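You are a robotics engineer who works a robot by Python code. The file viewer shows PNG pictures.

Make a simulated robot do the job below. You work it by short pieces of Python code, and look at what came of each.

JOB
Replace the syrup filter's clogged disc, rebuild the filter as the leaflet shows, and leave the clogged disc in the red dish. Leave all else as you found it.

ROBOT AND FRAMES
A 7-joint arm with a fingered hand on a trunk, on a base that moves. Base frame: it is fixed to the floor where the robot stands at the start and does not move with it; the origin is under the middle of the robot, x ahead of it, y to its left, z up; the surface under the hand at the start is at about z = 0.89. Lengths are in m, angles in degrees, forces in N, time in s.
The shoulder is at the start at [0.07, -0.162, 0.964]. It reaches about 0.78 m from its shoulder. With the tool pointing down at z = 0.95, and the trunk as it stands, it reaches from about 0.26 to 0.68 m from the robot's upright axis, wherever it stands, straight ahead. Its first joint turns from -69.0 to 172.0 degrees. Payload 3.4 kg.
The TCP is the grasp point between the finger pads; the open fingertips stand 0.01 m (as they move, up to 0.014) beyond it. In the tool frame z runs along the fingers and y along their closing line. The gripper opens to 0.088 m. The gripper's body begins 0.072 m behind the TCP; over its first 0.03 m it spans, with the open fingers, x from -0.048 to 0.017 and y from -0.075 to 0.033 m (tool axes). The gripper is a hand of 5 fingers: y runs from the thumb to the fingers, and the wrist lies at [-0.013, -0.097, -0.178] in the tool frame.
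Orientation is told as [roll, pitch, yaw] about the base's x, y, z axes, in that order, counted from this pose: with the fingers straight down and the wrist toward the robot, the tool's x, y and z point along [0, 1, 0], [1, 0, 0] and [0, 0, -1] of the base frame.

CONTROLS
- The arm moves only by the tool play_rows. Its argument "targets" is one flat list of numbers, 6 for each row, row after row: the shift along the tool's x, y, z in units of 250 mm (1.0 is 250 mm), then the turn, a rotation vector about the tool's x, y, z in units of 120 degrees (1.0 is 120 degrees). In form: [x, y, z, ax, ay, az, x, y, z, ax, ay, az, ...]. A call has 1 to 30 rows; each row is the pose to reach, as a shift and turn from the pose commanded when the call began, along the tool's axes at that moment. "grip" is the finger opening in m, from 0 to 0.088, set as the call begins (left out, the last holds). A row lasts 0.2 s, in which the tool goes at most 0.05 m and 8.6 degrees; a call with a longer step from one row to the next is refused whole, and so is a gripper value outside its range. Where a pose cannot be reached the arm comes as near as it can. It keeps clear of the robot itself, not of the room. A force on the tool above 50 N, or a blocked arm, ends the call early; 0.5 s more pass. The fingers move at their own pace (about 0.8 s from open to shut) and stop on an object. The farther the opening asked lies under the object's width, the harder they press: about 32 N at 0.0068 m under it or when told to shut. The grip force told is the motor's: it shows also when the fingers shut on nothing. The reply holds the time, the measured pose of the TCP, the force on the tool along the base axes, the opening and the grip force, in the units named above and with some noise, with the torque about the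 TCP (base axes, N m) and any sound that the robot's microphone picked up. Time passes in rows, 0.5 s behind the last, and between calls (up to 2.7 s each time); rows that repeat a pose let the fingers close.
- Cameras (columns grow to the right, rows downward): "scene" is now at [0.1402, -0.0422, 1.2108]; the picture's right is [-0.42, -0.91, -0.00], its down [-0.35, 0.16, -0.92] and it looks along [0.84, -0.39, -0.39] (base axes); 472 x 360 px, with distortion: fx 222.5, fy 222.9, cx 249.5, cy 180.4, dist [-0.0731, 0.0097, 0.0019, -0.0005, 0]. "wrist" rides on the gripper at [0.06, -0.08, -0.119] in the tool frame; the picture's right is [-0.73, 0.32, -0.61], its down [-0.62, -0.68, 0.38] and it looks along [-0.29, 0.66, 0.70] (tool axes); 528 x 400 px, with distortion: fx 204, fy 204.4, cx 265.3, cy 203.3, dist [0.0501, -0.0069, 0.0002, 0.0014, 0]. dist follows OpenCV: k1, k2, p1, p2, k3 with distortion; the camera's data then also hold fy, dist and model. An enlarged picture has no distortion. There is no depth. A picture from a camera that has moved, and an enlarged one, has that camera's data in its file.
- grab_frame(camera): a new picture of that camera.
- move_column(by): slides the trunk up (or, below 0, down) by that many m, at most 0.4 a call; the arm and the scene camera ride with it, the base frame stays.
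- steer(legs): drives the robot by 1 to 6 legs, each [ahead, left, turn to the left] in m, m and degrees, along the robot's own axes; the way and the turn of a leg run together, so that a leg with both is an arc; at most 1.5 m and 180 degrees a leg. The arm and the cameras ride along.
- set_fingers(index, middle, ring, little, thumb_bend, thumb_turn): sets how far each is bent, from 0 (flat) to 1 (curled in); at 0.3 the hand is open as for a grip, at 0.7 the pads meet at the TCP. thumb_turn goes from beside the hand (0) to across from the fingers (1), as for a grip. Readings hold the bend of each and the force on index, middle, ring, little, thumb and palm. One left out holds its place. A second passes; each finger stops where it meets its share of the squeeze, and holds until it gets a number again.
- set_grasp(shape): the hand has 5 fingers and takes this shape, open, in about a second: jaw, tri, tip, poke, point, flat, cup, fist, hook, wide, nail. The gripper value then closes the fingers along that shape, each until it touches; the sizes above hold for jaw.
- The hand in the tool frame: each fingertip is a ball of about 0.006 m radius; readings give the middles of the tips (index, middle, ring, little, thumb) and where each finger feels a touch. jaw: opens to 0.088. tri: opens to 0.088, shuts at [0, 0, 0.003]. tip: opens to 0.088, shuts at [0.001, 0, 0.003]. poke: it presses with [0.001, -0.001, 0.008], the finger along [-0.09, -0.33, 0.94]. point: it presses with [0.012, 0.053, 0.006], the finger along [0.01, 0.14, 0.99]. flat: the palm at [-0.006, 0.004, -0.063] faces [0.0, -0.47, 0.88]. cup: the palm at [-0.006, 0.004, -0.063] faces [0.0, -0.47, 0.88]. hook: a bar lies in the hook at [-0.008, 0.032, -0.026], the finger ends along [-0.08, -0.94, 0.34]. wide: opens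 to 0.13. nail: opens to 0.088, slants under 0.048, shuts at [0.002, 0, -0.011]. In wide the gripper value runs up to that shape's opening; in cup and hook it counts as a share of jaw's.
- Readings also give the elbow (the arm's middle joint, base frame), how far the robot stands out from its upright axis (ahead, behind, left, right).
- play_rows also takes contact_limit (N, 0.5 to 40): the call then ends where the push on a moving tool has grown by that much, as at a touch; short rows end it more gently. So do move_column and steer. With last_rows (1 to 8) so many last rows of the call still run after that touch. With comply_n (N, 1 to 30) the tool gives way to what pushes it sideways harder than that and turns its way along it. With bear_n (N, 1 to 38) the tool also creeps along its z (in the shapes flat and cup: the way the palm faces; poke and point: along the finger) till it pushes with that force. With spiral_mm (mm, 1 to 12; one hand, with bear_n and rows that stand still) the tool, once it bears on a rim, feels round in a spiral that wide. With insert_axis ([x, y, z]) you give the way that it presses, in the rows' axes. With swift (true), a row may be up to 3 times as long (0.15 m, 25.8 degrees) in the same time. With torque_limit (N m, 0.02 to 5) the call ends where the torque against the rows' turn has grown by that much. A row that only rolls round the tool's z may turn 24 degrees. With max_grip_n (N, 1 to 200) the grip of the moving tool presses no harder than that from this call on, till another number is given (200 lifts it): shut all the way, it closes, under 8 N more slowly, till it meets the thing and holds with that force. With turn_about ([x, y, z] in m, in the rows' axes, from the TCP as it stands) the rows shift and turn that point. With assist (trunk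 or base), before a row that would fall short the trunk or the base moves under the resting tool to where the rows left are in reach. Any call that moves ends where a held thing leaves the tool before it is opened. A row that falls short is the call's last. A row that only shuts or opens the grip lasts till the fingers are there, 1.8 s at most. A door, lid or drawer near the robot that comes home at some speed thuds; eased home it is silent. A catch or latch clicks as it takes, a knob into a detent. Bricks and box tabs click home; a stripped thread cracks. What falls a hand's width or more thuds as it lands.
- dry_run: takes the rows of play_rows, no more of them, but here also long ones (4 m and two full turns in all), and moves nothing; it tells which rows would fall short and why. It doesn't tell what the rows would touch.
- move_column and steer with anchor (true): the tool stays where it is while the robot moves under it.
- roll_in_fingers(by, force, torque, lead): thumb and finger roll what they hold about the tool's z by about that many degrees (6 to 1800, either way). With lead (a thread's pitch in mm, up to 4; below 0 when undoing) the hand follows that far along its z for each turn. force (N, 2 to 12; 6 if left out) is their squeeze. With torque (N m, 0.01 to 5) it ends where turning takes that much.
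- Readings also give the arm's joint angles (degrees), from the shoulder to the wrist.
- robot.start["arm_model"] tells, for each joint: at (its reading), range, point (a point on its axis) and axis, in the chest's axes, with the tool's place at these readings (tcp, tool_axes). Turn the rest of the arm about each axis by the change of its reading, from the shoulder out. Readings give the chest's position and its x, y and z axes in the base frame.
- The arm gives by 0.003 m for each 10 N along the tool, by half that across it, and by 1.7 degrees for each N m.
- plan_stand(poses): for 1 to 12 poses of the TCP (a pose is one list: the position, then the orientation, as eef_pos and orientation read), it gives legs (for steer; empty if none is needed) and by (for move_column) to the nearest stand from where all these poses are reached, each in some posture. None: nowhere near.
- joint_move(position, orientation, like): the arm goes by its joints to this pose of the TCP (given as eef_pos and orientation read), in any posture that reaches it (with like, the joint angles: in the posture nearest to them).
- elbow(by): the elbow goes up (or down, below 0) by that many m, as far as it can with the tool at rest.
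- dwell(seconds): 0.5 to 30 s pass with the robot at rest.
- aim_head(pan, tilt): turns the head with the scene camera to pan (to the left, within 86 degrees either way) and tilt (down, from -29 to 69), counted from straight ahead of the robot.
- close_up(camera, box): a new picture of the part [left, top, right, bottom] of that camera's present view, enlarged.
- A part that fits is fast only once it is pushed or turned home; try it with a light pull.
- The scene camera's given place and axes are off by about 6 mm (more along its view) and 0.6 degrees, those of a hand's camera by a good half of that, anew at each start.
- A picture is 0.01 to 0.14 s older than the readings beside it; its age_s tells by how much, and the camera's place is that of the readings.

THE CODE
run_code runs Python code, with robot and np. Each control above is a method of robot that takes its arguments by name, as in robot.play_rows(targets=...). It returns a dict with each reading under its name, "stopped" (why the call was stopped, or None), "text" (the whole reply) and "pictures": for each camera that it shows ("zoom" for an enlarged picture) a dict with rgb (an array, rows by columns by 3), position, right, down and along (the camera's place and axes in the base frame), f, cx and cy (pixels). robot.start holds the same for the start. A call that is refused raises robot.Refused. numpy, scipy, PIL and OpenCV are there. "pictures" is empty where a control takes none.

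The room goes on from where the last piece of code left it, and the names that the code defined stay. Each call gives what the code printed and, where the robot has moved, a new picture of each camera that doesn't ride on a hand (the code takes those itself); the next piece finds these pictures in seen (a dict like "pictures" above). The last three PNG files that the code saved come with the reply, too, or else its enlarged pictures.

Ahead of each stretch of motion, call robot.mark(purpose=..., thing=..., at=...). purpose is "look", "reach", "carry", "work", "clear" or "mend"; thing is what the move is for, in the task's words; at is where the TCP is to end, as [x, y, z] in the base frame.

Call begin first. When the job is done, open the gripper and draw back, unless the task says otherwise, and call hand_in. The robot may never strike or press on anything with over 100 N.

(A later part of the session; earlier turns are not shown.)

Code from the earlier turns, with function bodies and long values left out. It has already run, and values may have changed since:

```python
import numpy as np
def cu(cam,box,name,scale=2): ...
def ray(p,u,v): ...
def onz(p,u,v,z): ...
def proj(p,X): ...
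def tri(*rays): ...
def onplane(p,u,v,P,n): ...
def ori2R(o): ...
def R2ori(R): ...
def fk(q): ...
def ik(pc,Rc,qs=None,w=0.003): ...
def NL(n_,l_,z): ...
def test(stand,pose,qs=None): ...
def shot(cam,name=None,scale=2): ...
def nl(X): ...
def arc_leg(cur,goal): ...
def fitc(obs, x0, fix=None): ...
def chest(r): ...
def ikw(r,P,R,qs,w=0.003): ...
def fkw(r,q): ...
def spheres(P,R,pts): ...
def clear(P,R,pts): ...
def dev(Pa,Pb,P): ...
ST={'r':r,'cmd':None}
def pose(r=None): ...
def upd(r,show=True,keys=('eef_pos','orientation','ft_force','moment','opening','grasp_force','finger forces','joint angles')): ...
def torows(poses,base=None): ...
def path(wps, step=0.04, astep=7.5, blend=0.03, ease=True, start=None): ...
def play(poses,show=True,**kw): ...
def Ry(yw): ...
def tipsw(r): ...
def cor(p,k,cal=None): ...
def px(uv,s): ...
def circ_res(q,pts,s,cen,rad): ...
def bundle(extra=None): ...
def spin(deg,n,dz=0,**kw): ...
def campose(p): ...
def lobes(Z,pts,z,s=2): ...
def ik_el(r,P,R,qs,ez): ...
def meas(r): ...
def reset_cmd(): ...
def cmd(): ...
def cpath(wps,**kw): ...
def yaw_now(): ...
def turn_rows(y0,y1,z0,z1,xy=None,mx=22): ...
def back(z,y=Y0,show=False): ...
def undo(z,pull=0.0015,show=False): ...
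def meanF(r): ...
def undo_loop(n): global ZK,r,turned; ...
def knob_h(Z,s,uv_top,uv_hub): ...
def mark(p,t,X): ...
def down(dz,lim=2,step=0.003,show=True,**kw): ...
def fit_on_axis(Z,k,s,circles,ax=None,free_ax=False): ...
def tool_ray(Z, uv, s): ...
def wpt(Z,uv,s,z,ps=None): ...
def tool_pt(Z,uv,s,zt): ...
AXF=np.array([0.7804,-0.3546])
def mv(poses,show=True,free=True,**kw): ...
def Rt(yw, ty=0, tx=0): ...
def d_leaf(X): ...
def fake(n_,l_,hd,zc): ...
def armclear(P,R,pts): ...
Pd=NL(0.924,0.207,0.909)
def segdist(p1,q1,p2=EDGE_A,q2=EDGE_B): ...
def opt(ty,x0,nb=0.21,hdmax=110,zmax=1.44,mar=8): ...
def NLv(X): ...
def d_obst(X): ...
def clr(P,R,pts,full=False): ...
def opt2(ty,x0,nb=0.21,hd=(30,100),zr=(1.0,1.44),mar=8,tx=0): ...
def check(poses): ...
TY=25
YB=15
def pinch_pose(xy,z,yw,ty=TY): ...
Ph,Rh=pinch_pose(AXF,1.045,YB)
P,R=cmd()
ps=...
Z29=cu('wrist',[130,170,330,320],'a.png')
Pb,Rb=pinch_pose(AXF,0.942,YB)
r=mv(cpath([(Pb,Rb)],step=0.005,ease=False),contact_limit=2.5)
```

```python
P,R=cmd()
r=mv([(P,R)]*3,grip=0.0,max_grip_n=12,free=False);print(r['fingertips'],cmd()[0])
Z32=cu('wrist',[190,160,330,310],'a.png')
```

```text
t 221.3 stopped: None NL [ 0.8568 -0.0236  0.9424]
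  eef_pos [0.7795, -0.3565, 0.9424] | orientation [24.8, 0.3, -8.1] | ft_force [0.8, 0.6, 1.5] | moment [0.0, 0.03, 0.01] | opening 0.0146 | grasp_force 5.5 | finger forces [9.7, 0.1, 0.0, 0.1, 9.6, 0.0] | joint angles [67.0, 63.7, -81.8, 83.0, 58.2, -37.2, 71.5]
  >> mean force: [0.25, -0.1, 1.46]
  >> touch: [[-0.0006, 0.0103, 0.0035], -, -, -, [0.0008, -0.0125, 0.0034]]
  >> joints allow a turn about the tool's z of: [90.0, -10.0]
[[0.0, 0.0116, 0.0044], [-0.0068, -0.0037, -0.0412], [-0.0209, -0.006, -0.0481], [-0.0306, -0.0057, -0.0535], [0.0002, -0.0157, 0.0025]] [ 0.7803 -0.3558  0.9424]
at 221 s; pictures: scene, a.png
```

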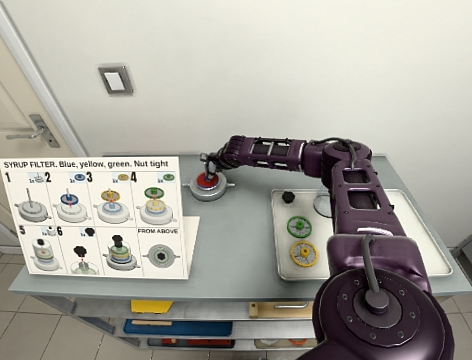

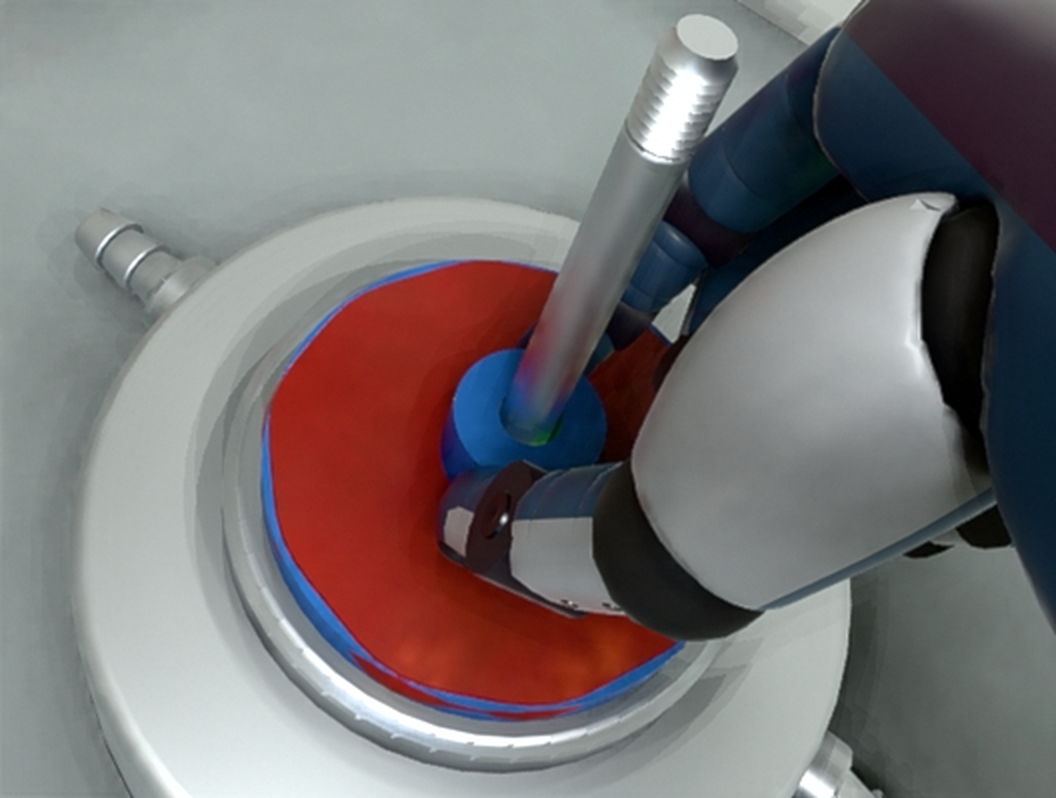

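```python
BLUE_ON=cmd()
mark('carry','clogged disc',Pd)
P,R=cmd()
r=mv([(P+[0,0,0.005*i],R) for i in range(1,23)],contact_limit=7,free=False);print(r['fingertips'],nl(r['elbow']))
Z33=cu('wrist',[190,160,330,310],'a.png');Zs33=cu('scene',[160,110,260,205],'b.png')
```

```text
t 226.1 stopped: None NL [ 0.8574 -0.023   1.0527]
  eef_pos [0.7803, -0.3562, 1.0527] | orientation [24.8, 0.3, -8.1] | ft_force [-0.1, 0.2, -0.3] | moment [0.02, -0.01, -0.02] | opening 0.014 | grasp_force 5.3 | finger forces [5.6, 0.1, 0.0, 0.1, 5.7, 0.0] | joint angles [78.8, 67.0, -77.8, 88.5, 66.8, -52.1, 65.5]
  >> touch: [[0.0001, 0.0091, 0.0048], -, -, -, [0.0013, -0.0122, 0.0035]]
  >> joints allow a turn about the tool's z of: [90.0, -90.0]
[[0.0, 0.013, 0.0038], [-0.0063, -0.0022, -0.0489], [-0.021, -0.0051, -0.0541], [-0.0314, -0.0051, -0.0583], [0.0012, -0.0166, 0.0029]] [ 0.6497 -0.353   1.2047]
at 226 s; pictures: scene, a.png, b.png
```

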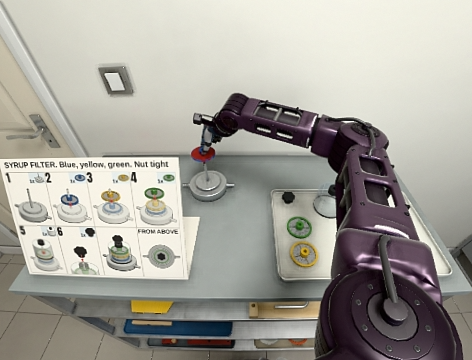

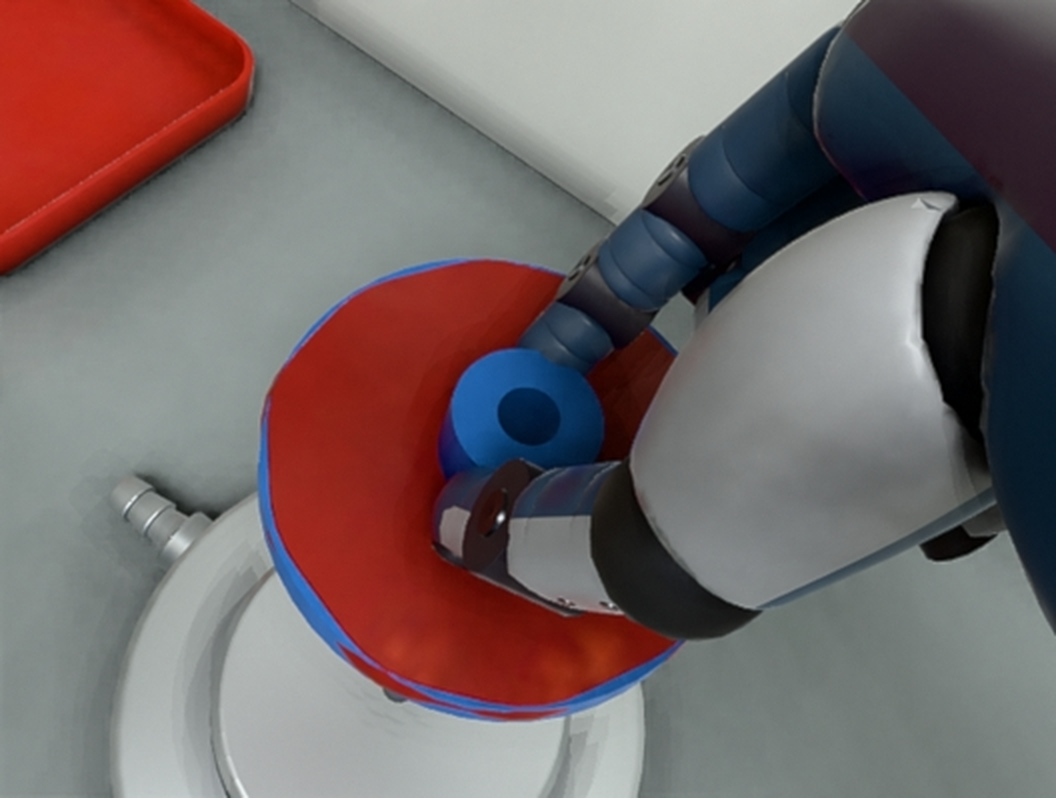

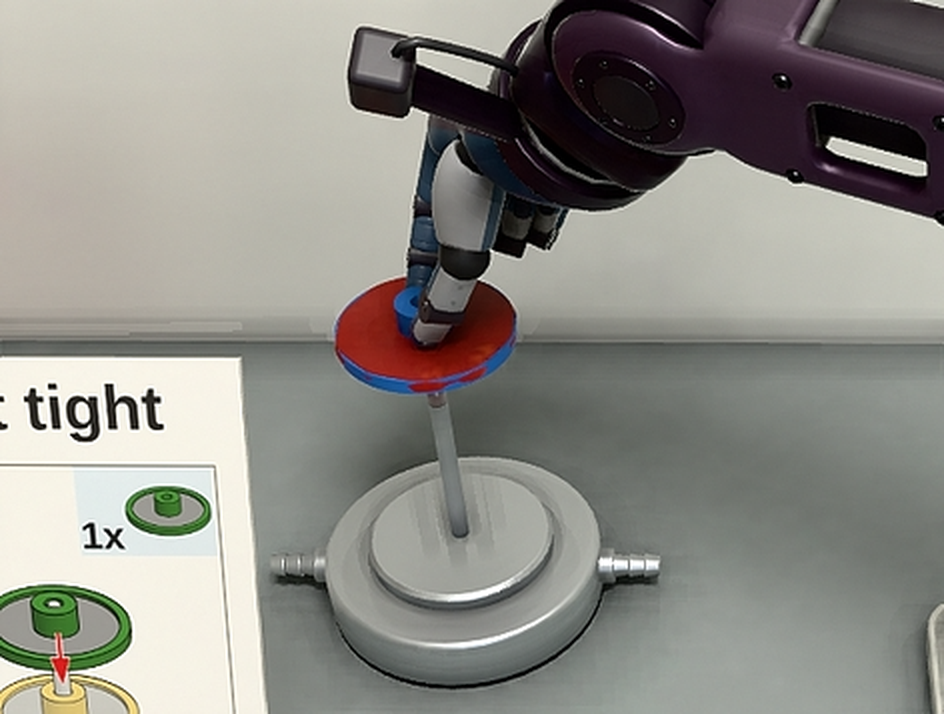

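```python
Pd=NL(0.922,0.203,0.909)
x=opt2(25,np.array([-24,67,209,5,90,68,-85,66,62,-58,75.]),nb=0.21)
def sweep(f,P,R,qs,ezs):
    out=[]
    for ez in ezs:
        q_,e=ik_el(f,P,R,qs,ez);pts=fkw(f,q_)[2];c=clr(P,R,pts,True)
        out.append(f"{pts[3][2]:.2f}:{min(c['up'],c['fore']):.3f}/{c['filt']:.2f}"+('!' if e>0.0015 else ''))
    return ' '.join(out),np.round(q_)
for st in[(0.21,-0.125,67,1.05),(0.21,-0.15,67,1.05),(0.21,-0.125,60,1.05),(0.21,-0.125,67,1.10)]:
    f=fake(*st);print(st)
    for P in[NL(0.857,-0.021,1.052),NL(0.89,0.09,1.03),NL(0.915,0.17,0.97),NL(0.922,0.203,0.94),Pd]:
        print('  ',nl(P),*sweep(f,P,Rt(5,25),np.array([90,68,-85,66,62,-58,75.]),[st[3]+d for d in(-0.08,-0.04,0,0.04,0.08,0.12)]))
```

```text
25 0 L -0.114 hd 67 z 1.049 yaw 3 [ 89.  72. -85.  71.  62. -58.  77.] err 0.0 elbow [ 0.695 -0.114  1.049] {'up': 0.055, 'fore': 0.048, 'hand': 0.1, 'filt': 0.06, 'wall': 0.048, 'table': 0.091}
(0.21, -0.125, 67, 1.05)
   [ 0.857 -0.021  1.052] 1.07:0.092/0.05! 1.07:0.092/0.05 1.07:0.092/0.05 1.09:0.092/0.05 1.13:0.092/0.05 1.17:0.092/0.05 [ 45. 122. -40.  99.  96. -56.  63.]
   [0.89 0.09 1.03] 1.06:0.051/0.07! 1.06:0.051/0.07 1.06:0.051/0.07 1.09:0.051/0.07 1.09:0.051/0.07 1.09:0.051/0.07! [ 168.   84. -147.   87.   72.  -74.   69.]
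   [0.915 0.17  0.97 ] 1.00:0.056/0.07 1.01:0.056/0.07 1.05:0.054/0.08 1.09:0.045/0.09 1.13:0.032/0.09 1.13:0.031/0.09 [ 141.   69. -147.   74.   82.  -50.   77.]
   [0.922 0.203 0.94 ] 0.97:0.020/0.06 1.01:0.043/0.06 1.05:0.043/0.07 1.09:0.030/0.08 1.13:0.011/0.09 1.13:0.008/0.09 [ 130.   62. -147.   67.   87.  -42.   78.]
   [0.922 0.203 0.909] 0.97:0.036/0.05 1.01:0.046/0.06 1.05:0.049/0.06 1.09:0.034/0.07 1.12:0.016/0.08 1.12:0.016/0.08 [ 126.   63. -147.   68.   84.  -38.   82.]
(0.21, -0.15, 67, 1.05)
   [ 0.857 -0.021  1.052] 1.07:0.093/0.05! 1.07:0.092/0.05 1.08:0.092/0.05 1.09:0.092/0.05 1.13:0.092/0.05 1.17:0.092/0.05 [ 41. 119. -35.  99.  93. -57.  67.]
   [0.89 0.09 1.03] 1.06:0.053/0.07! 1.06:0.052/0.07 1.06:0.052/0.07 1.09:0.053/0.07 1.11:0.053/0.07 1.11:0.053/0.07 [ 162.   79. -147.   84.   76.  -69.   72.]
   [0.915 0.17  0.97 ] 1.00:0.055/0.07 1.01:0.055/0.07 1.05:0.054/0.08 1.09:0.046/0.09 1.13:0.032/0.09 1.14:0.027/0.09 [ 136.   64. -147.   70.   86.  -47.   77.]
   [0.922 0.203 0.94 ] 0.97:0.017/0.07 1.01:0.043/0.07 1.05:0.042/0.07 1.09:0.028/0.08 1.13:0.008/0.09 1.14:0.004/0.10 [ 126.   57. -147.   62.   92.  -40.   77.]
   [0.922 0.203 0.909] 0.97:0.033/0.06 1.01:0.045/0.06 1.05:0.047/0.06 1.09:0.032/0.07 1.13:0.011/0.08 1.13:0.011/0.08 [ 122.   58. -147.   63.   90.  -37.   81.]
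(0.21, -0.125, 60, 1.05)
   [ 0.857 -0.021  1.052] 1.07:0.093/0.05! 1.07:0.092/0.05 1.07:0.092/0.05 1.09:0.092/0.05 1.13:0.092/0.05 1.17:0.092/0.05 [ 30. 116. -23.  99.  94. -56.  67.]
   [0.89 0.09 1.03] 1.06:0.052/0.07! 1.06:0.052/0.07 1.06:0.052/0.07 1.09:0.052/0.07 1.13:0.052/0.07 1.14:0.052/0.07 [ 154.   71. -147.   85.   83.  -60.   74.]
   [0.915 0.17  0.97 ] 1.00:0.054/0.07 1.01:0.054/0.07 1.05:0.053/0.08 1.09:0.045/0.09 1.13:0.031/0.09 1.16:0.020/0.09 [ 132.   56. -147.   70.   92.  -43.   77.]
   [0.922 0.203 0.94 ] 0.97:0.016/0.07 1.01:0.043/0.07 1.05:0.041/0.07 1.09:0.028/0.08 1.13:0.008/0.09 1.15:-0.003/0.10 [ 123.   50. -147.   62.   97.  -37.   77.]
   [0.922 0.203 0.909] 0.97:0.032/0.06 1.01:0.044/0.06 1.05:0.047/0.06 1.09:0.031/0.07 1.13:0.007/0.08 1.13:0.004/0.08 [ 120.   50. -147.   63.   94.  -34.   80.]
(0.21, -0.125, 67, 1.1)
   [ 0.857 -0.021  1.052] 1.07:0.092/0.05 1.07:0.092/0.05 1.10:0.092/0.05 1.14:0.092/0.05 1.18:0.092/0.05 1.22:0.092/0.05 [ 45. 123. -50. 104.  92. -45.  68.]
   [0.89 0.09 1.03] 1.10:0.052/0.07! 1.10:0.052/0.07 1.10:0.052/0.07 1.14:0.054/0.07 1.18:0.054/0.07 1.22:0.055/0.07 [  5. 114. -16.  91.  86. -43.  79.]
   [0.915 0.17  0.97 ] 1.02:0.049/0.07 1.06:0.050/0.08 1.10:0.044/0.09 1.14:0.034/0.09 1.16:0.028/0.09 1.16:0.027/0.09 [ 134.   71. -147.   76.   77.  -44.   82.]
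   [0.922 0.203 0.94 ] 1.02:0.040/0.07 1.06:0.039/0.07 1.10:0.029/0.08 1.14:0.013/0.09 1.17:-0.000/0.10 1.17:-0.000/0.10 [ 123.   63. -147.   68.   83.  -36.   84.]
   [0.922 0.203 0.909] 1.02:0.043/0.06 1.06:0.044/0.06 1.10:0.032/0.07 1.14:0.013/0.08 1.15:0.004/0.08 1.15:0.003/0.08 [ 119.   63. -147.   68.   80.  -32.   88.]
at 226 s; pictures: none, as the robot has not moved
```

```python
STAND_A=list(r['robot x, y, heading']);CHEST_A=r['chest position'][2]
g=NL(0.21,-0.12,0);leg=arc_leg(STAND_A,[g[0],g[1],39]);print(STAND_A,CHEST_A,leg)
r=upd(robot.steer(legs=[leg],anchor=True));print(r['robot x, y, heading'],nl([*r['robot x, y, heading'][:2],0]),nl(r['elbow']))
if not r['stopped']:
    r=upd(robot.move_column(by=float(1.05-r['chest position'][2]),anchor=True));print(r['chest position'],nl(r['elbow']))
reset_cmd()
S34=shot('scene','a.png');W34=shot('wrist','b.png')
```

```text
[0.099, -0.2599, 21.6] 1.2266 [0.07522752086067454, 0.03438883080931787, 17.4]
t 229.1 stopped: None NL [ 0.857  -0.024   1.0524]
  eef_pos [0.7795, -0.357, 1.0524] | orientation [25.0, 0.1, -7.7] | ft_force [0.9, -0.6, 0.1] | moment [-0.01, 0.04, -0.03] | opening 0.0148 | grasp_force 5.2 | finger forces [5.4, 0.0, 0.1, 0.1, 5.8, 0.1] | joint angles [75.1, 108.6, -83.9, 103.5, 78.8, -39.0, 57.7]
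  >> touch: [[-0.0004, 0.01, 0.004], -, -, -, [-0.0003, -0.0109, 0.0035]]
[0.1481, -0.1941, 38.8] [ 0.2122 -0.1208  0.    ] [ 0.6189 -0.3312  1.2482]
t 232.2 stopped: None NL [ 0.8566 -0.0243  1.0529]
  eef_pos [0.779, -0.3571, 1.0529] | orientation [25.0, 0.1, -7.8] | ft_force [-0.3, 0.4, -0.3] | moment [0.0, 0.0, 0.03] | opening 0.0161 | grasp_force 5.6 | finger forces [5.6, 0.0, 0.0, 0.0, 5.9, 0.1] | joint angles [81.0, 101.3, -50.6, 95.0, 85.6, -77.6, 49.5]
  >> touch: [[-0.0004, 0.0091, 0.0025], -, -, -, [0.0005, -0.0118, 0.0034]]
[0.1491, -0.1922, 1.0521] [ 0.6411 -0.304   1.076 ]
at 232 s; pictures: scene, a.png, b.png
```

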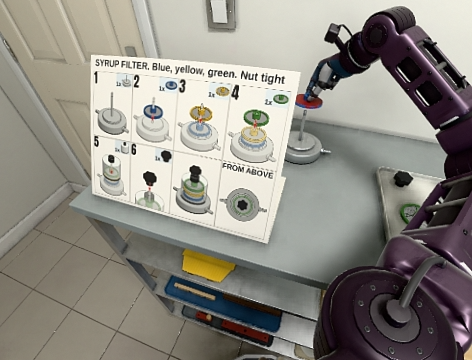

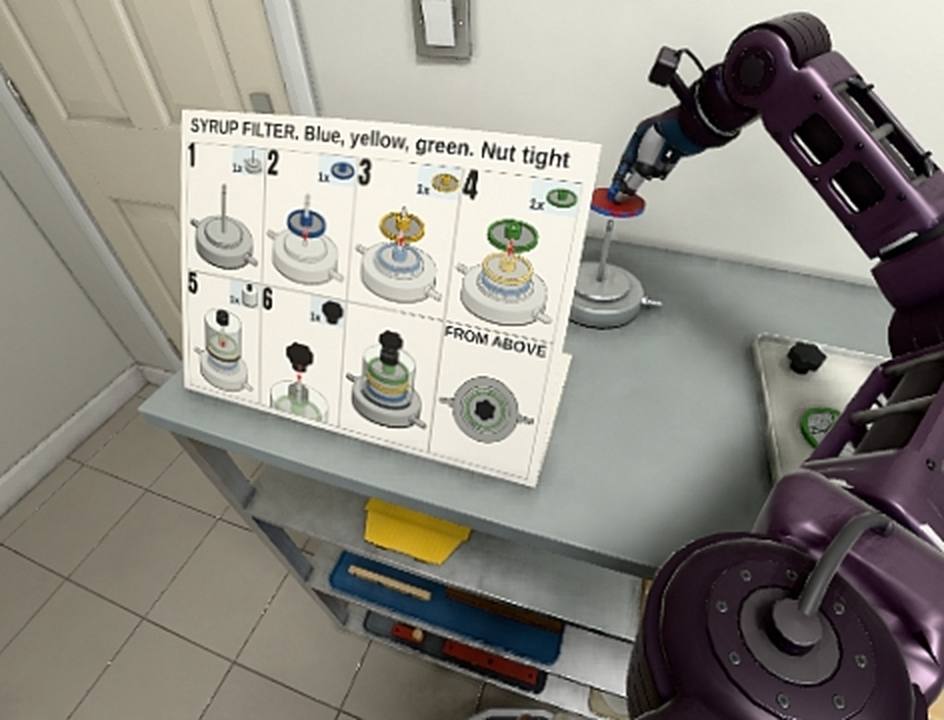

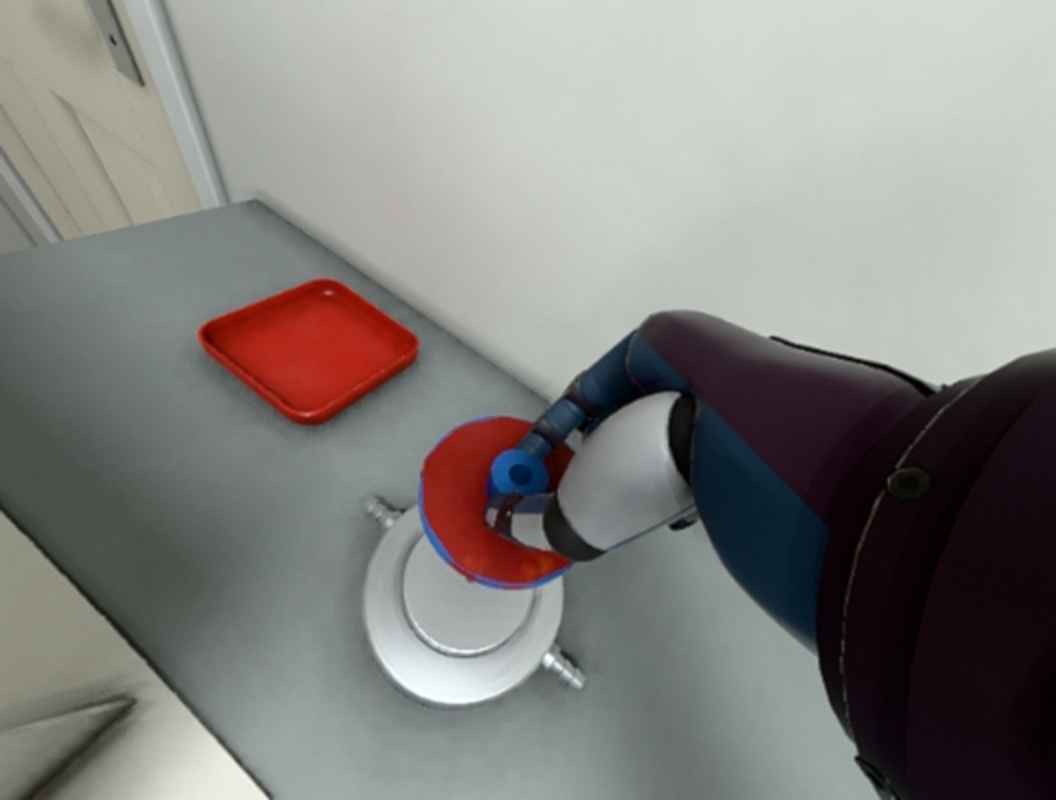

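```python
YD=7
for P in[NL(0.89,0.06,1.05),NL(0.905,0.11,1.015),NL(0.914,0.15,0.975),NL(0.922,0.203,0.93),Pd]:
    print('  ',nl(P),*sweep(r,P,Rt(YD,25),np.array([90,68,-85,66,62,-58,75.]),[1.05+d for d in(-0.08,-0.04,0,0.04,0.08)]))
ps=cpath([(NL(0.89,0.055,1.05),Rt(12,25)),(NL(0.914,0.15,0.975),Rt(YD,25))],step=0.03,blend=0.03)
check(ps);d=robot.dry_run(targets=torows(ps,cmd()));print(d['text'])
if 'every row' in d['text']:
    r=mv(ps);print(nl(r['elbow']),clr(*fkw(r,np.array(r['joint angles'])),True))
S35=shot('scene','a.png');W35=shot('wrist','b.png')
```

```text
[0.89 0.06 1.05] 1.07:0.072/0.07! 1.07:0.072/0.07 1.07:0.072/0.07 1.09:0.073/0.07 1.11:0.073/0.07 [ 168.   81. -147.   86.   79.  -72.   65.]
   [0.905 0.11  1.015] 1.04:0.059/0.07 1.04:0.058/0.07 1.05:0.058/0.07 1.09:0.056/0.07 1.13:0.054/0.07 [ 150.   73. -143.   81.   82.  -59.   69.]
   [0.914 0.15  0.975] 1.00:0.068/0.06 1.01:0.068/0.07 1.05:0.062/0.07 1.09:0.054/0.08 1.13:0.044/0.08 [ 135.   68. -138.   76.   82.  -51.   73.]
   [0.922 0.203 0.93 ] 0.97:0.027/0.06 1.01:0.049/0.06 1.05:0.048/0.06 1.09:0.034/0.07 1.13:0.014/0.08 [ 122.   58. -140.   66.   89.  -40.   76.]
   [0.922 0.203 0.909] 0.97:0.039/0.05 1.01:0.050/0.05 1.05:0.051/0.06 1.09:0.036/0.06 1.13:0.013/0.08 [ 122.   56. -146.   66.   90.  -35.   79.]
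rows 9 {'up': 0.091, 'fore': 0.033, 'hand': 0.064, 'filt': 0.046, 'wall': 0.054, 'table': 0.104} ik err 0.0 q end [-35. 119.  21.  76.  93. -41.  74.]
every row is in reach
fingertips at the last pose, as now bent (base frame): [[0.913, -0.22, 0.972], [0.892, -0.244, 1.015], [0.886, -0.258, 1.015], [0.882, -0.268, 1.014], [0.886, -0.212, 0.973]]
t 234.4 stopped: None NL [0.9153 0.1502 0.9732]
  eef_pos [0.9012, -0.2194, 0.9732] | orientation [25.2, 0.1, -15.9] | ft_force [0.0, 0.0, 0.4] | moment [-0.02, -0.01, 0.03] | opening 0.0156 | grasp_force 5.1 | finger forces [5.9, 0.0, 0.0, 0.1, 6.0, 0.0] | joint angles [80.7, 71.6, -59.9, 76.1, 61.7, -70.9, 65.5]
  >> touch: [[-0.0004, 0.0085, 0.0024], -, -, -, [0.0015, -0.0115, 0.0032]]
  >> joints allow a turn about the tool's z of: [20.0, -80.0]
[ 0.6954 -0.1572  1.0445] {'up': np.float64(0.093), 'fore': np.float64(0.063), 'hand': np.float64(0.099), 'filt': np.float64(0.074), 'wall': np.float64(0.055), 'table': np.float64(0.088)}
at 234 s; pictures: scene, a.png, b.png
```

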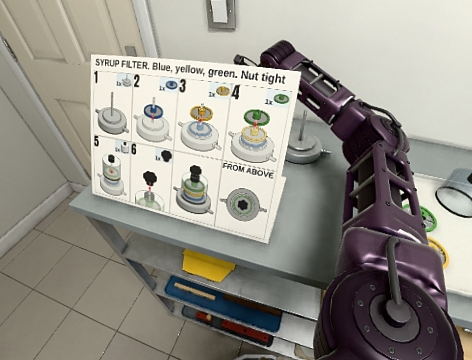

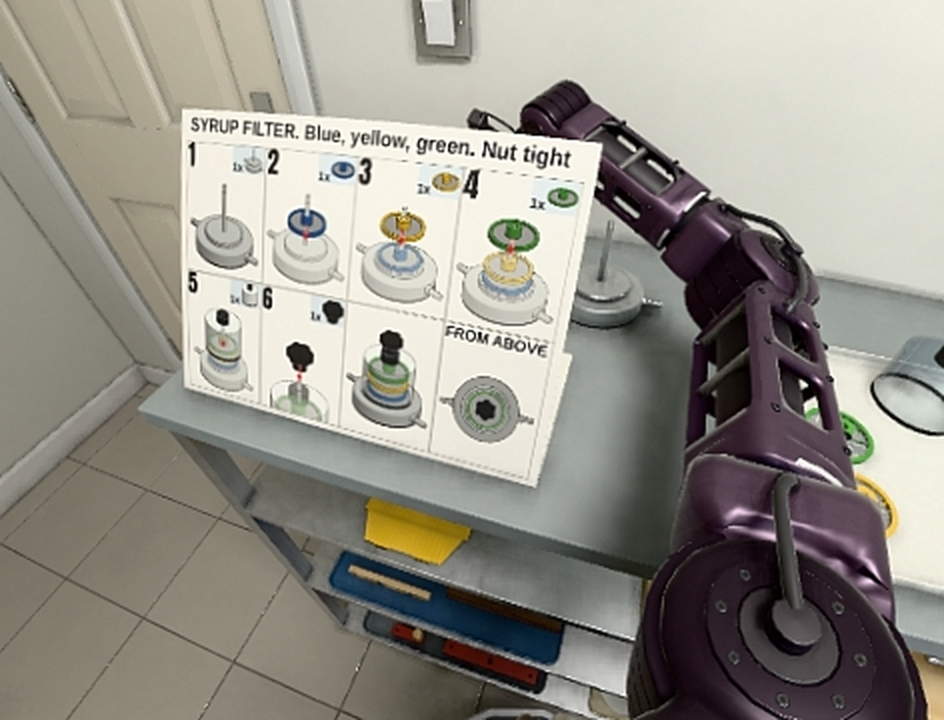

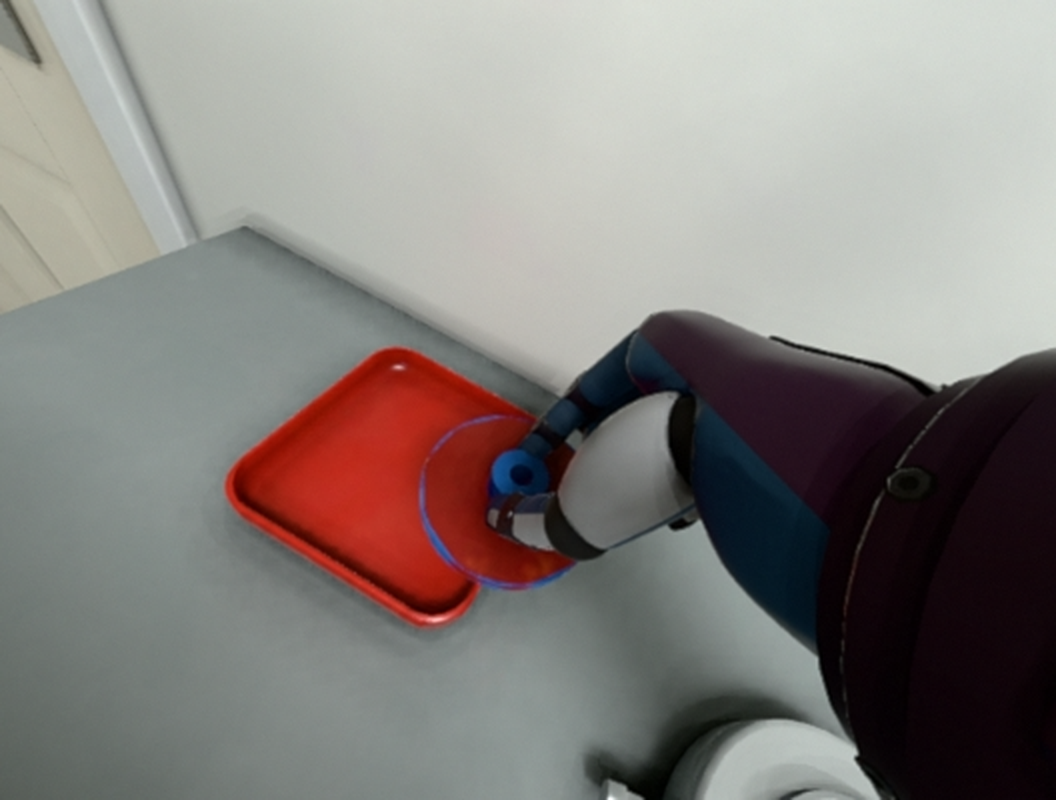

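```python
print([np.round(nl(onz(cor(W35,'w'),*px(uv,2),0.904)),3)[:2] for uv in[(260,440),(350,368),(430,358),(510,400),(270,522),(390,598)]])
Pd=NL(0.927,0.206,0.909)
ps=cpath([(Pd+[0,0,0.035],Rt(YD,25)),(Pd+[0,0,0.012],Rt(YD,25))],step=0.02,blend=0.015)
r=mv(ps);print(nl(r['elbow']),clr(*fkw(r,np.array(r['joint angles'])),True))
W36=shot('wrist','b.png')
r=down(0.02,lim=1.5);print(nl(r['elbow']))
Z37=cu('wrist',[150,130,350,340],'a.png')
```

```text
[array([0.899, 0.277]), array([0.963, 0.278]), array([1.001, 0.247]), array([1.003, 0.186]), array([0.87 , 0.241]), array([0.87 , 0.175])]
t 236.3 stopped: None NL [0.9274 0.2078 0.9202]
  eef_pos [0.9349, -0.1711, 0.9202] | orientation [25.2, 0.1, -15.8] | ft_force [-0.7, -0.7, -1.7] | moment [0.0, -0.02, -0.01] | opening 0.0156 | grasp_force 5.2 | finger forces [5.5, 0.0, 0.0, 0.0, 5.6, 0.0] | joint angles [76.9, 61.1, -60.7, 63.7, 57.2, -63.4, 65.2]
  >> touch: [[0.0004, 0.0101, 0.0025], -, -, -, [0.0012, -0.0104, 0.0027]]
  >> joints allow a turn about the tool's z of: [50.0, -70.0]
[ 0.692  -0.1045  1.0271] {'up': np.float64(0.049), 'fore': np.float64(0.05), 'hand': np.float64(0.105), 'filt': np.float64(0.057), 'wall': np.float64(0.042), 'table': np.float64(0.068)}
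t 237.9 stopped: stopped in row 6: the force on the tool changed by as much as was asked; the commanded pose now lies on the row's line, as far along as the tool got NL [0.9272 0.2075 0.9099]
  eef_pos [0.9346, -0.1713, 0.9099] | orientation [25.2, 0.1, -15.8] | ft_force [0.0, -0.3, 0.8] | moment [0.01, 0.01, 0.01] | opening 0.0142 | grasp_force 6.3 | finger forces [7.0, 0.0, 0.1, 0.0, 6.8, 0.0] | joint angles [75.4, 61.2, -60.6, 63.8, 57.0, -62.1, 65.7]
  >> touch: [[0.0, 0.0109, 0.0032], -, -, -, [0.001, -0.0116, 0.0037]]
  >> joints allow a turn about the tool's z of: [50.0, -70.0]
  >> stopped in row 6: the force on the tool changed by as much as was asked; the commanded pose now lies on the row's line, as far along as the tool got
[ 0.6906 -0.1026  1.0259]
at 238 s; pictures: scene, b.png, a.png
```

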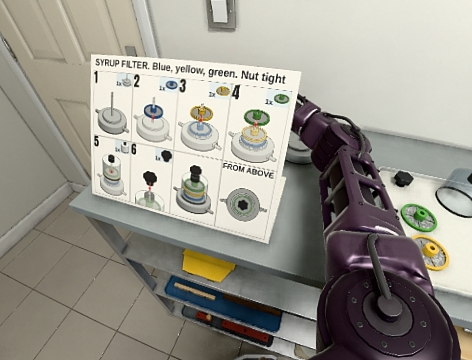

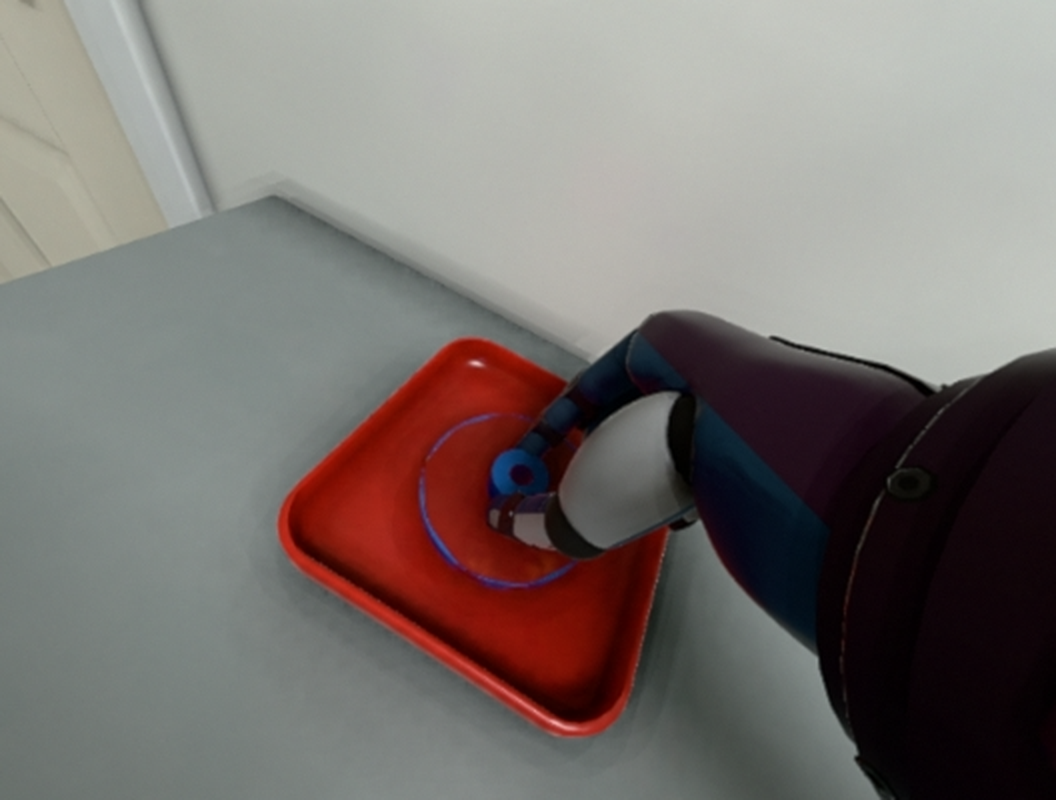

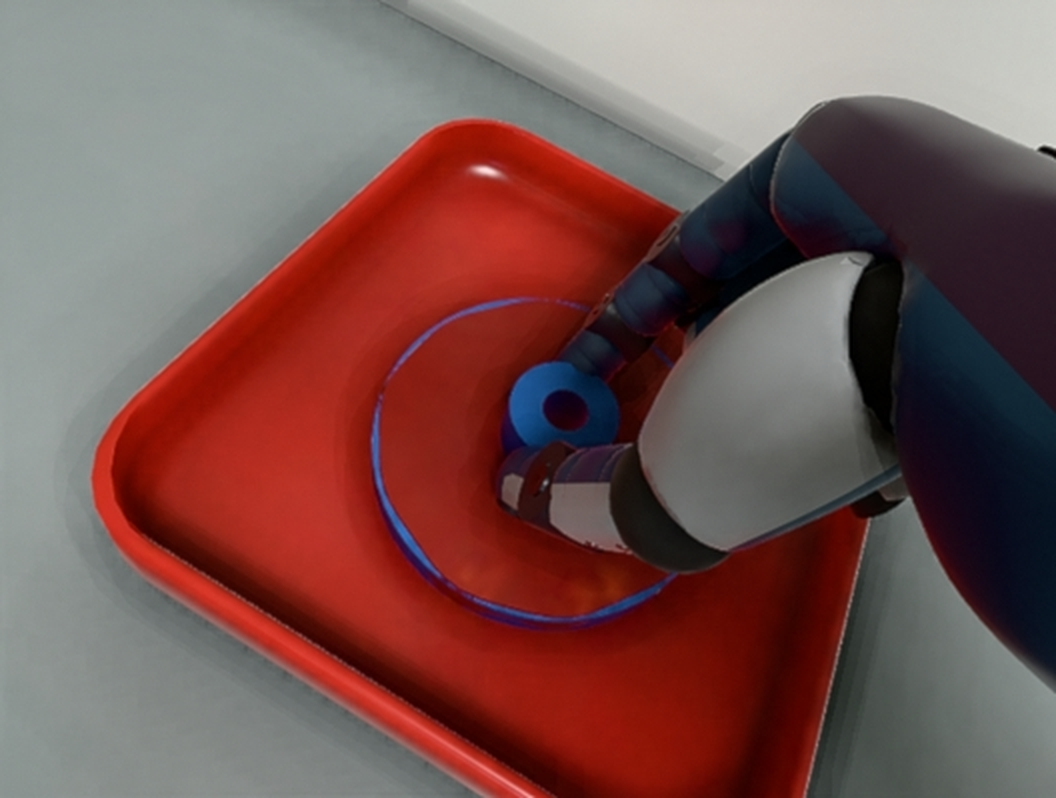

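```python
P,R=cmd()
Pc_=NL(0.895,0.125,0.975)
mark('clear','clogged disc',Pc_)
r=mv([(P,R)],grip=0.036,show=False)
ps=cpath([(P+[0,0,0.035],R),(Pc_,R)],step=0.03,blend=0.015)
r=mv(ps);print(nl(r['elbow']))
W38=shot('wrist','a.png')
qn=np.array(r['joint angles']);bx=nl([*r['robot x, y, heading'][:2],0]);hd=r['robot x, y, heading'][2]+23
for z in np.linspace(1.052,1.23,5): print(z,{k:float(v) for k,v in clr(*fkw(fake(bx[0],bx[1],hd,z),qn),True).items()})
for t in np.linspace(0,1,5):
    o=fkw(fake(bx[0]+t*(0.197-bx[0]),bx[1]+t*(-0.2-bx[1]),hd+t*(44.6-hd),1.23),qn);print(nl(o[0]),{k:float(v) for k,v in clr(*o,True).items()})
```

```text
t 241.3 stopped: None NL [0.8941 0.124  0.9763]
  eef_pos [0.8715, -0.2352, 0.9763] | orientation [25.2, 0.0, -15.8] | ft_force [0.0, -0.1, 0.2] | moment [0.02, -0.01, 0.0] | opening 0.0367 | grasp_force 0.0 | finger forces [0.1, 0.1, 0.1, 0.0, 0.1, 0.1] | joint angles [75.8, 77.9, -55.7, 85.8, 62.9, -72.3, 69.2]
  >> joints allow a turn about the tool's z of: [10.0, -90.0]
[ 0.6896 -0.1943  1.0471]
1.052 {'up': 0.122, 'fore': 0.06, 'hand': 0.081, 'filt': 0.055, 'wall': 0.073, 'table': 0.089}
1.0965 {'up': 0.128, 'fore': 0.048, 'hand': 0.085, 'filt': 0.079, 'wall': 0.073, 'table': 0.133}
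1.141 {'up': 0.129, 'fore': 0.055, 'hand': 0.097, 'filt': 0.112, 'wall': 0.073, 'table': 0.178}
1.1855 {'up': 0.13, 'fore': 0.078, 'hand': 0.12, 'filt': 0.145, 'wall': 0.073, 'table': 0.222}
1.23 {'up': 0.141, 'fore': 0.11, 'hand': 0.143, 'filt': 0.18, 'wall': 0.073, 'table': 0.267}
[0.895  0.1176 1.1567] {'up': 0.141, 'fore': 0.11, 'hand': 0.143, 'filt': 0.18, 'wall': 0.073, 'table': 0.267}
[0.9072 0.0459 1.1567] {'up': 0.194, 'fore': 0.143, 'hand': 0.149, 'filt': 0.159, 'wall': 0.063, 'table': 0.267}
[ 0.9154 -0.0268  1.1567] {'up': 0.248, 'fore': 0.176, 'hand': 0.167, 'filt': 0.161, 'wall': 0.058, 'table': 0.267}
[ 0.9197 -0.1002  1.1567] {'up': 0.298, 'fore': 0.211, 'hand': 0.185, 'filt': 0.188, 'wall': 0.056, 'table': 0.267}
[ 0.9199 -0.1741  1.1567] {'up': 0.342, 'fore': 0.256, 'hand': 0.218, 'filt': 0.232, 'wall': 0.058, 'table': 0.267}
at 241 s; pictures: scene, a.png
```

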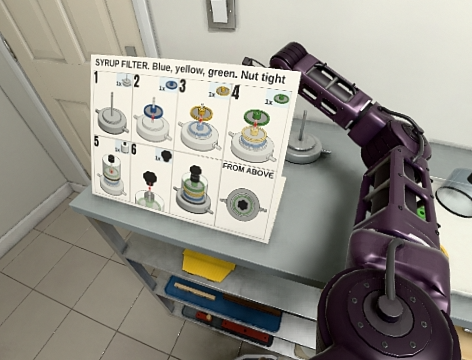

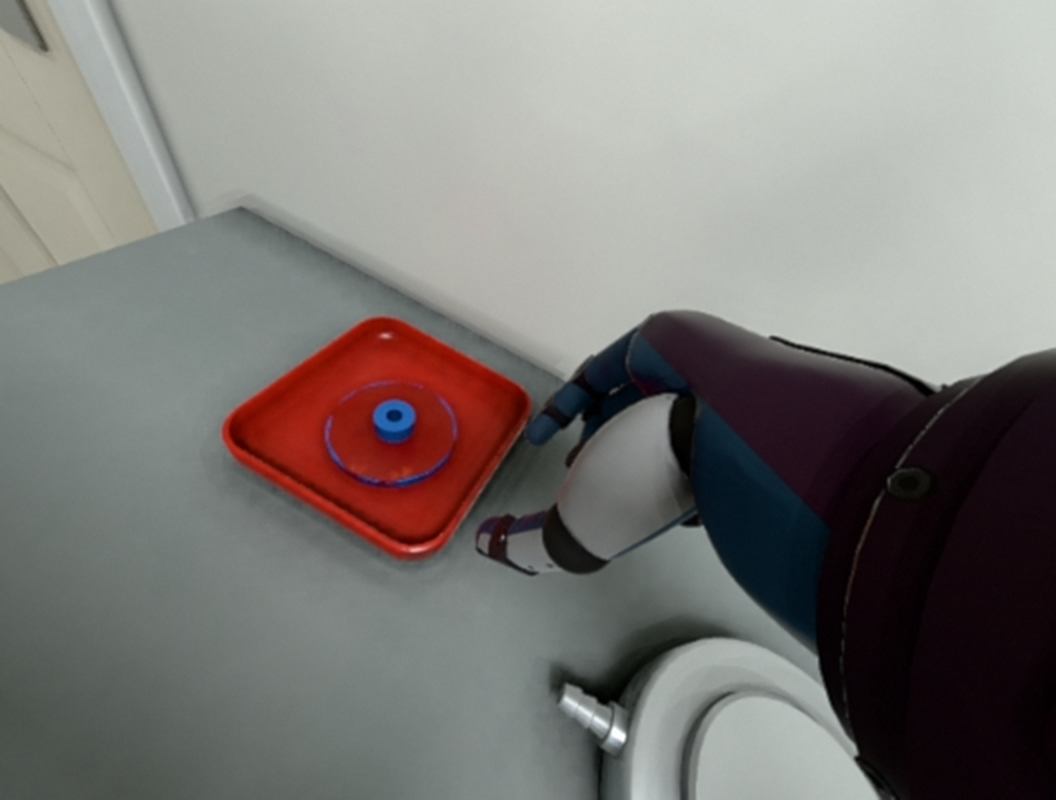

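```python
P_sp=NL(0.621,-0.473,0)
mark('reach','new blue disc',P_sp+[0,0,0.91])
r=upd(robot.move_column(by=float(1.232-r['chest position'][2])),False);print(r['stopped'],r['chest position'])
leg=arc_leg(r['robot x, y, heading'],STAND_A);print(leg)
r=upd(robot.steer(legs=[leg]));print(r['robot x, y, heading'],nl(r['elbow']))
reset_cmd()
for yw in(-10,5,15,25,35):
    q_,e=ikw(r,P_sp+[0,0,0.91],Rt(yw,25),[80,110,-100,110,90,-30,10]);print(yw,np.round(q_),round(e,4),nl(fkw(r,q_)[2][3]))
W39=shot('wrist','a.png')
```

```text
None [0.1497, -0.1913, 1.2294]
[-0.07568173450211582, -0.03225585882549985, -17.199999999999996]
t 246.0 stopped: None NL [ 0.9149 -0.1696  1.1544]
  eef_pos [0.7759, -0.5136, 1.1544] | orientation [25.1, 0.3, -33.0] | ft_force [-0.2, -0.3, 0.0] | moment [-0.01, 0.04, 0.0] | opening 0.0367 | grasp_force 0.2 | finger forces [0.1, 0.0, 0.1, 0.0, 0.1, 0.0] | joint angles [78.6, 78.1, -59.1, 85.6, 63.5, -71.9, 69.4]
[0.0981, -0.256, 21.8] [ 0.6275 -0.4111  1.2246]
-10 [   7.  112. -112.  115.  105.   57.   40.] 0.0 [ 0.5477 -0.4894  1.3206]
5 [  88.  146. -125.  107.  131.  -22.  -31.] 0.0001 [ 0.3199 -0.5729  1.2204]
15 [  91.  144. -124.  101.  134.  -33.  -40.] 0.0001 [ 0.3291 -0.5732  1.2076]
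25 [  94.  142. -123.   96.  135.  -44.  -48.] 0.0001 [ 0.3432 -0.573   1.1969]
35 [  96.  138. -122.   91.  136.  -53.  -55.] 0.0001 [ 0.3621 -0.5725  1.191 ]
at 246 s; pictures: scene, a.png
```

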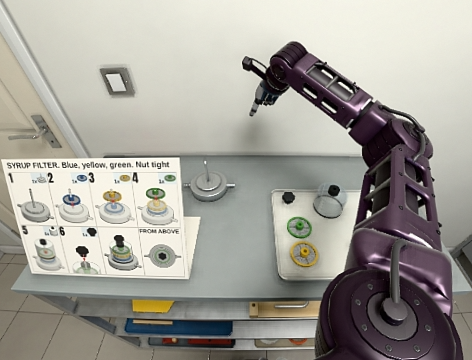

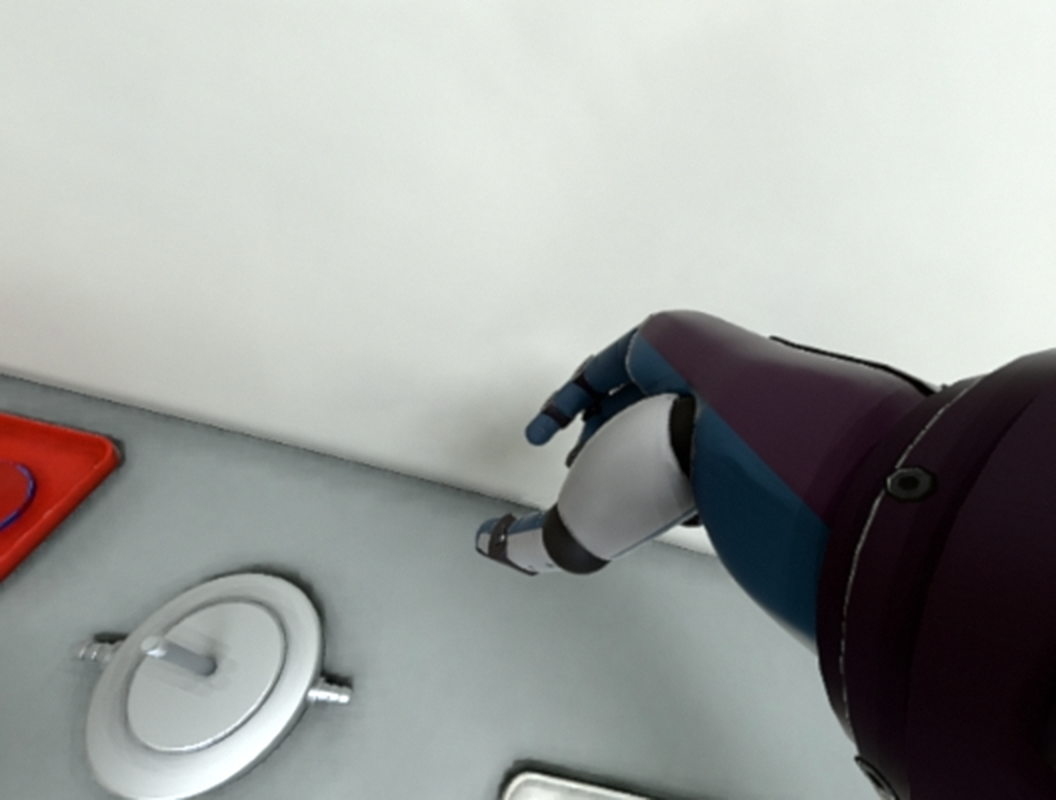

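```python
YS=30
Ps,Rs=pinch_pose(P_sp,0.945,YS)
ps=cpath([(NL(0.70,-0.41,1.06),Rt(22,25)),(Ps+[0,0,0.04],Rs),(Ps,Rs)],step=0.042,blend=0.035)
check(ps);d=robot.dry_run(targets=torows(ps+[(Ps-[0,0,0.036],Rs)],cmd()));print(d['text'])
if 'every row' in d['text']:
    r=mv(ps);print(r['chest position'])
Z40=cu('wrist',[190,180,330,330],'a.png');Zs40=cu('scene',[315,195,405,280],'b.png')
```

```text
rows 14 {'up': 0.356, 'fore': 0.259, 'hand': 0.214, 'filt': 0.23, 'wall': 0.074, 'table': 0.156} ik err 0.0001 q end [  90.  141. -116.   97.  136.  -50.  -49.]
every row is in reach
fingertips at the last pose, as now bent (base frame): [[0.412, -0.675, 0.906], [0.388, -0.703, 0.942], [0.387, -0.719, 0.941], [0.387, -0.73, 0.943], [0.363, -0.681, 0.906]]
t 249.3 stopped: None NL [ 0.6217 -0.4747  0.9454]
  eef_pos [0.3868, -0.6799, 0.9454] | orientation [25.1, 0.0, 6.9] | ft_force [0.5, -0.7, 0.8] | moment [-0.03, 0.0, -0.03] | opening 0.0367 | grasp_force 0.1 | finger forces [0.0, 0.0, 0.0, 0.1, 0.0, 0.0] | joint angles [98.5, 144.6, -113.1, 97.0, 125.7, -56.5, -41.7]
  >> joints allow a turn about the tool's z of: [40.0, -40.0]
[0.0977, -0.2594, 1.2287]
at 249 s; pictures: scene, a.png, b.png
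```

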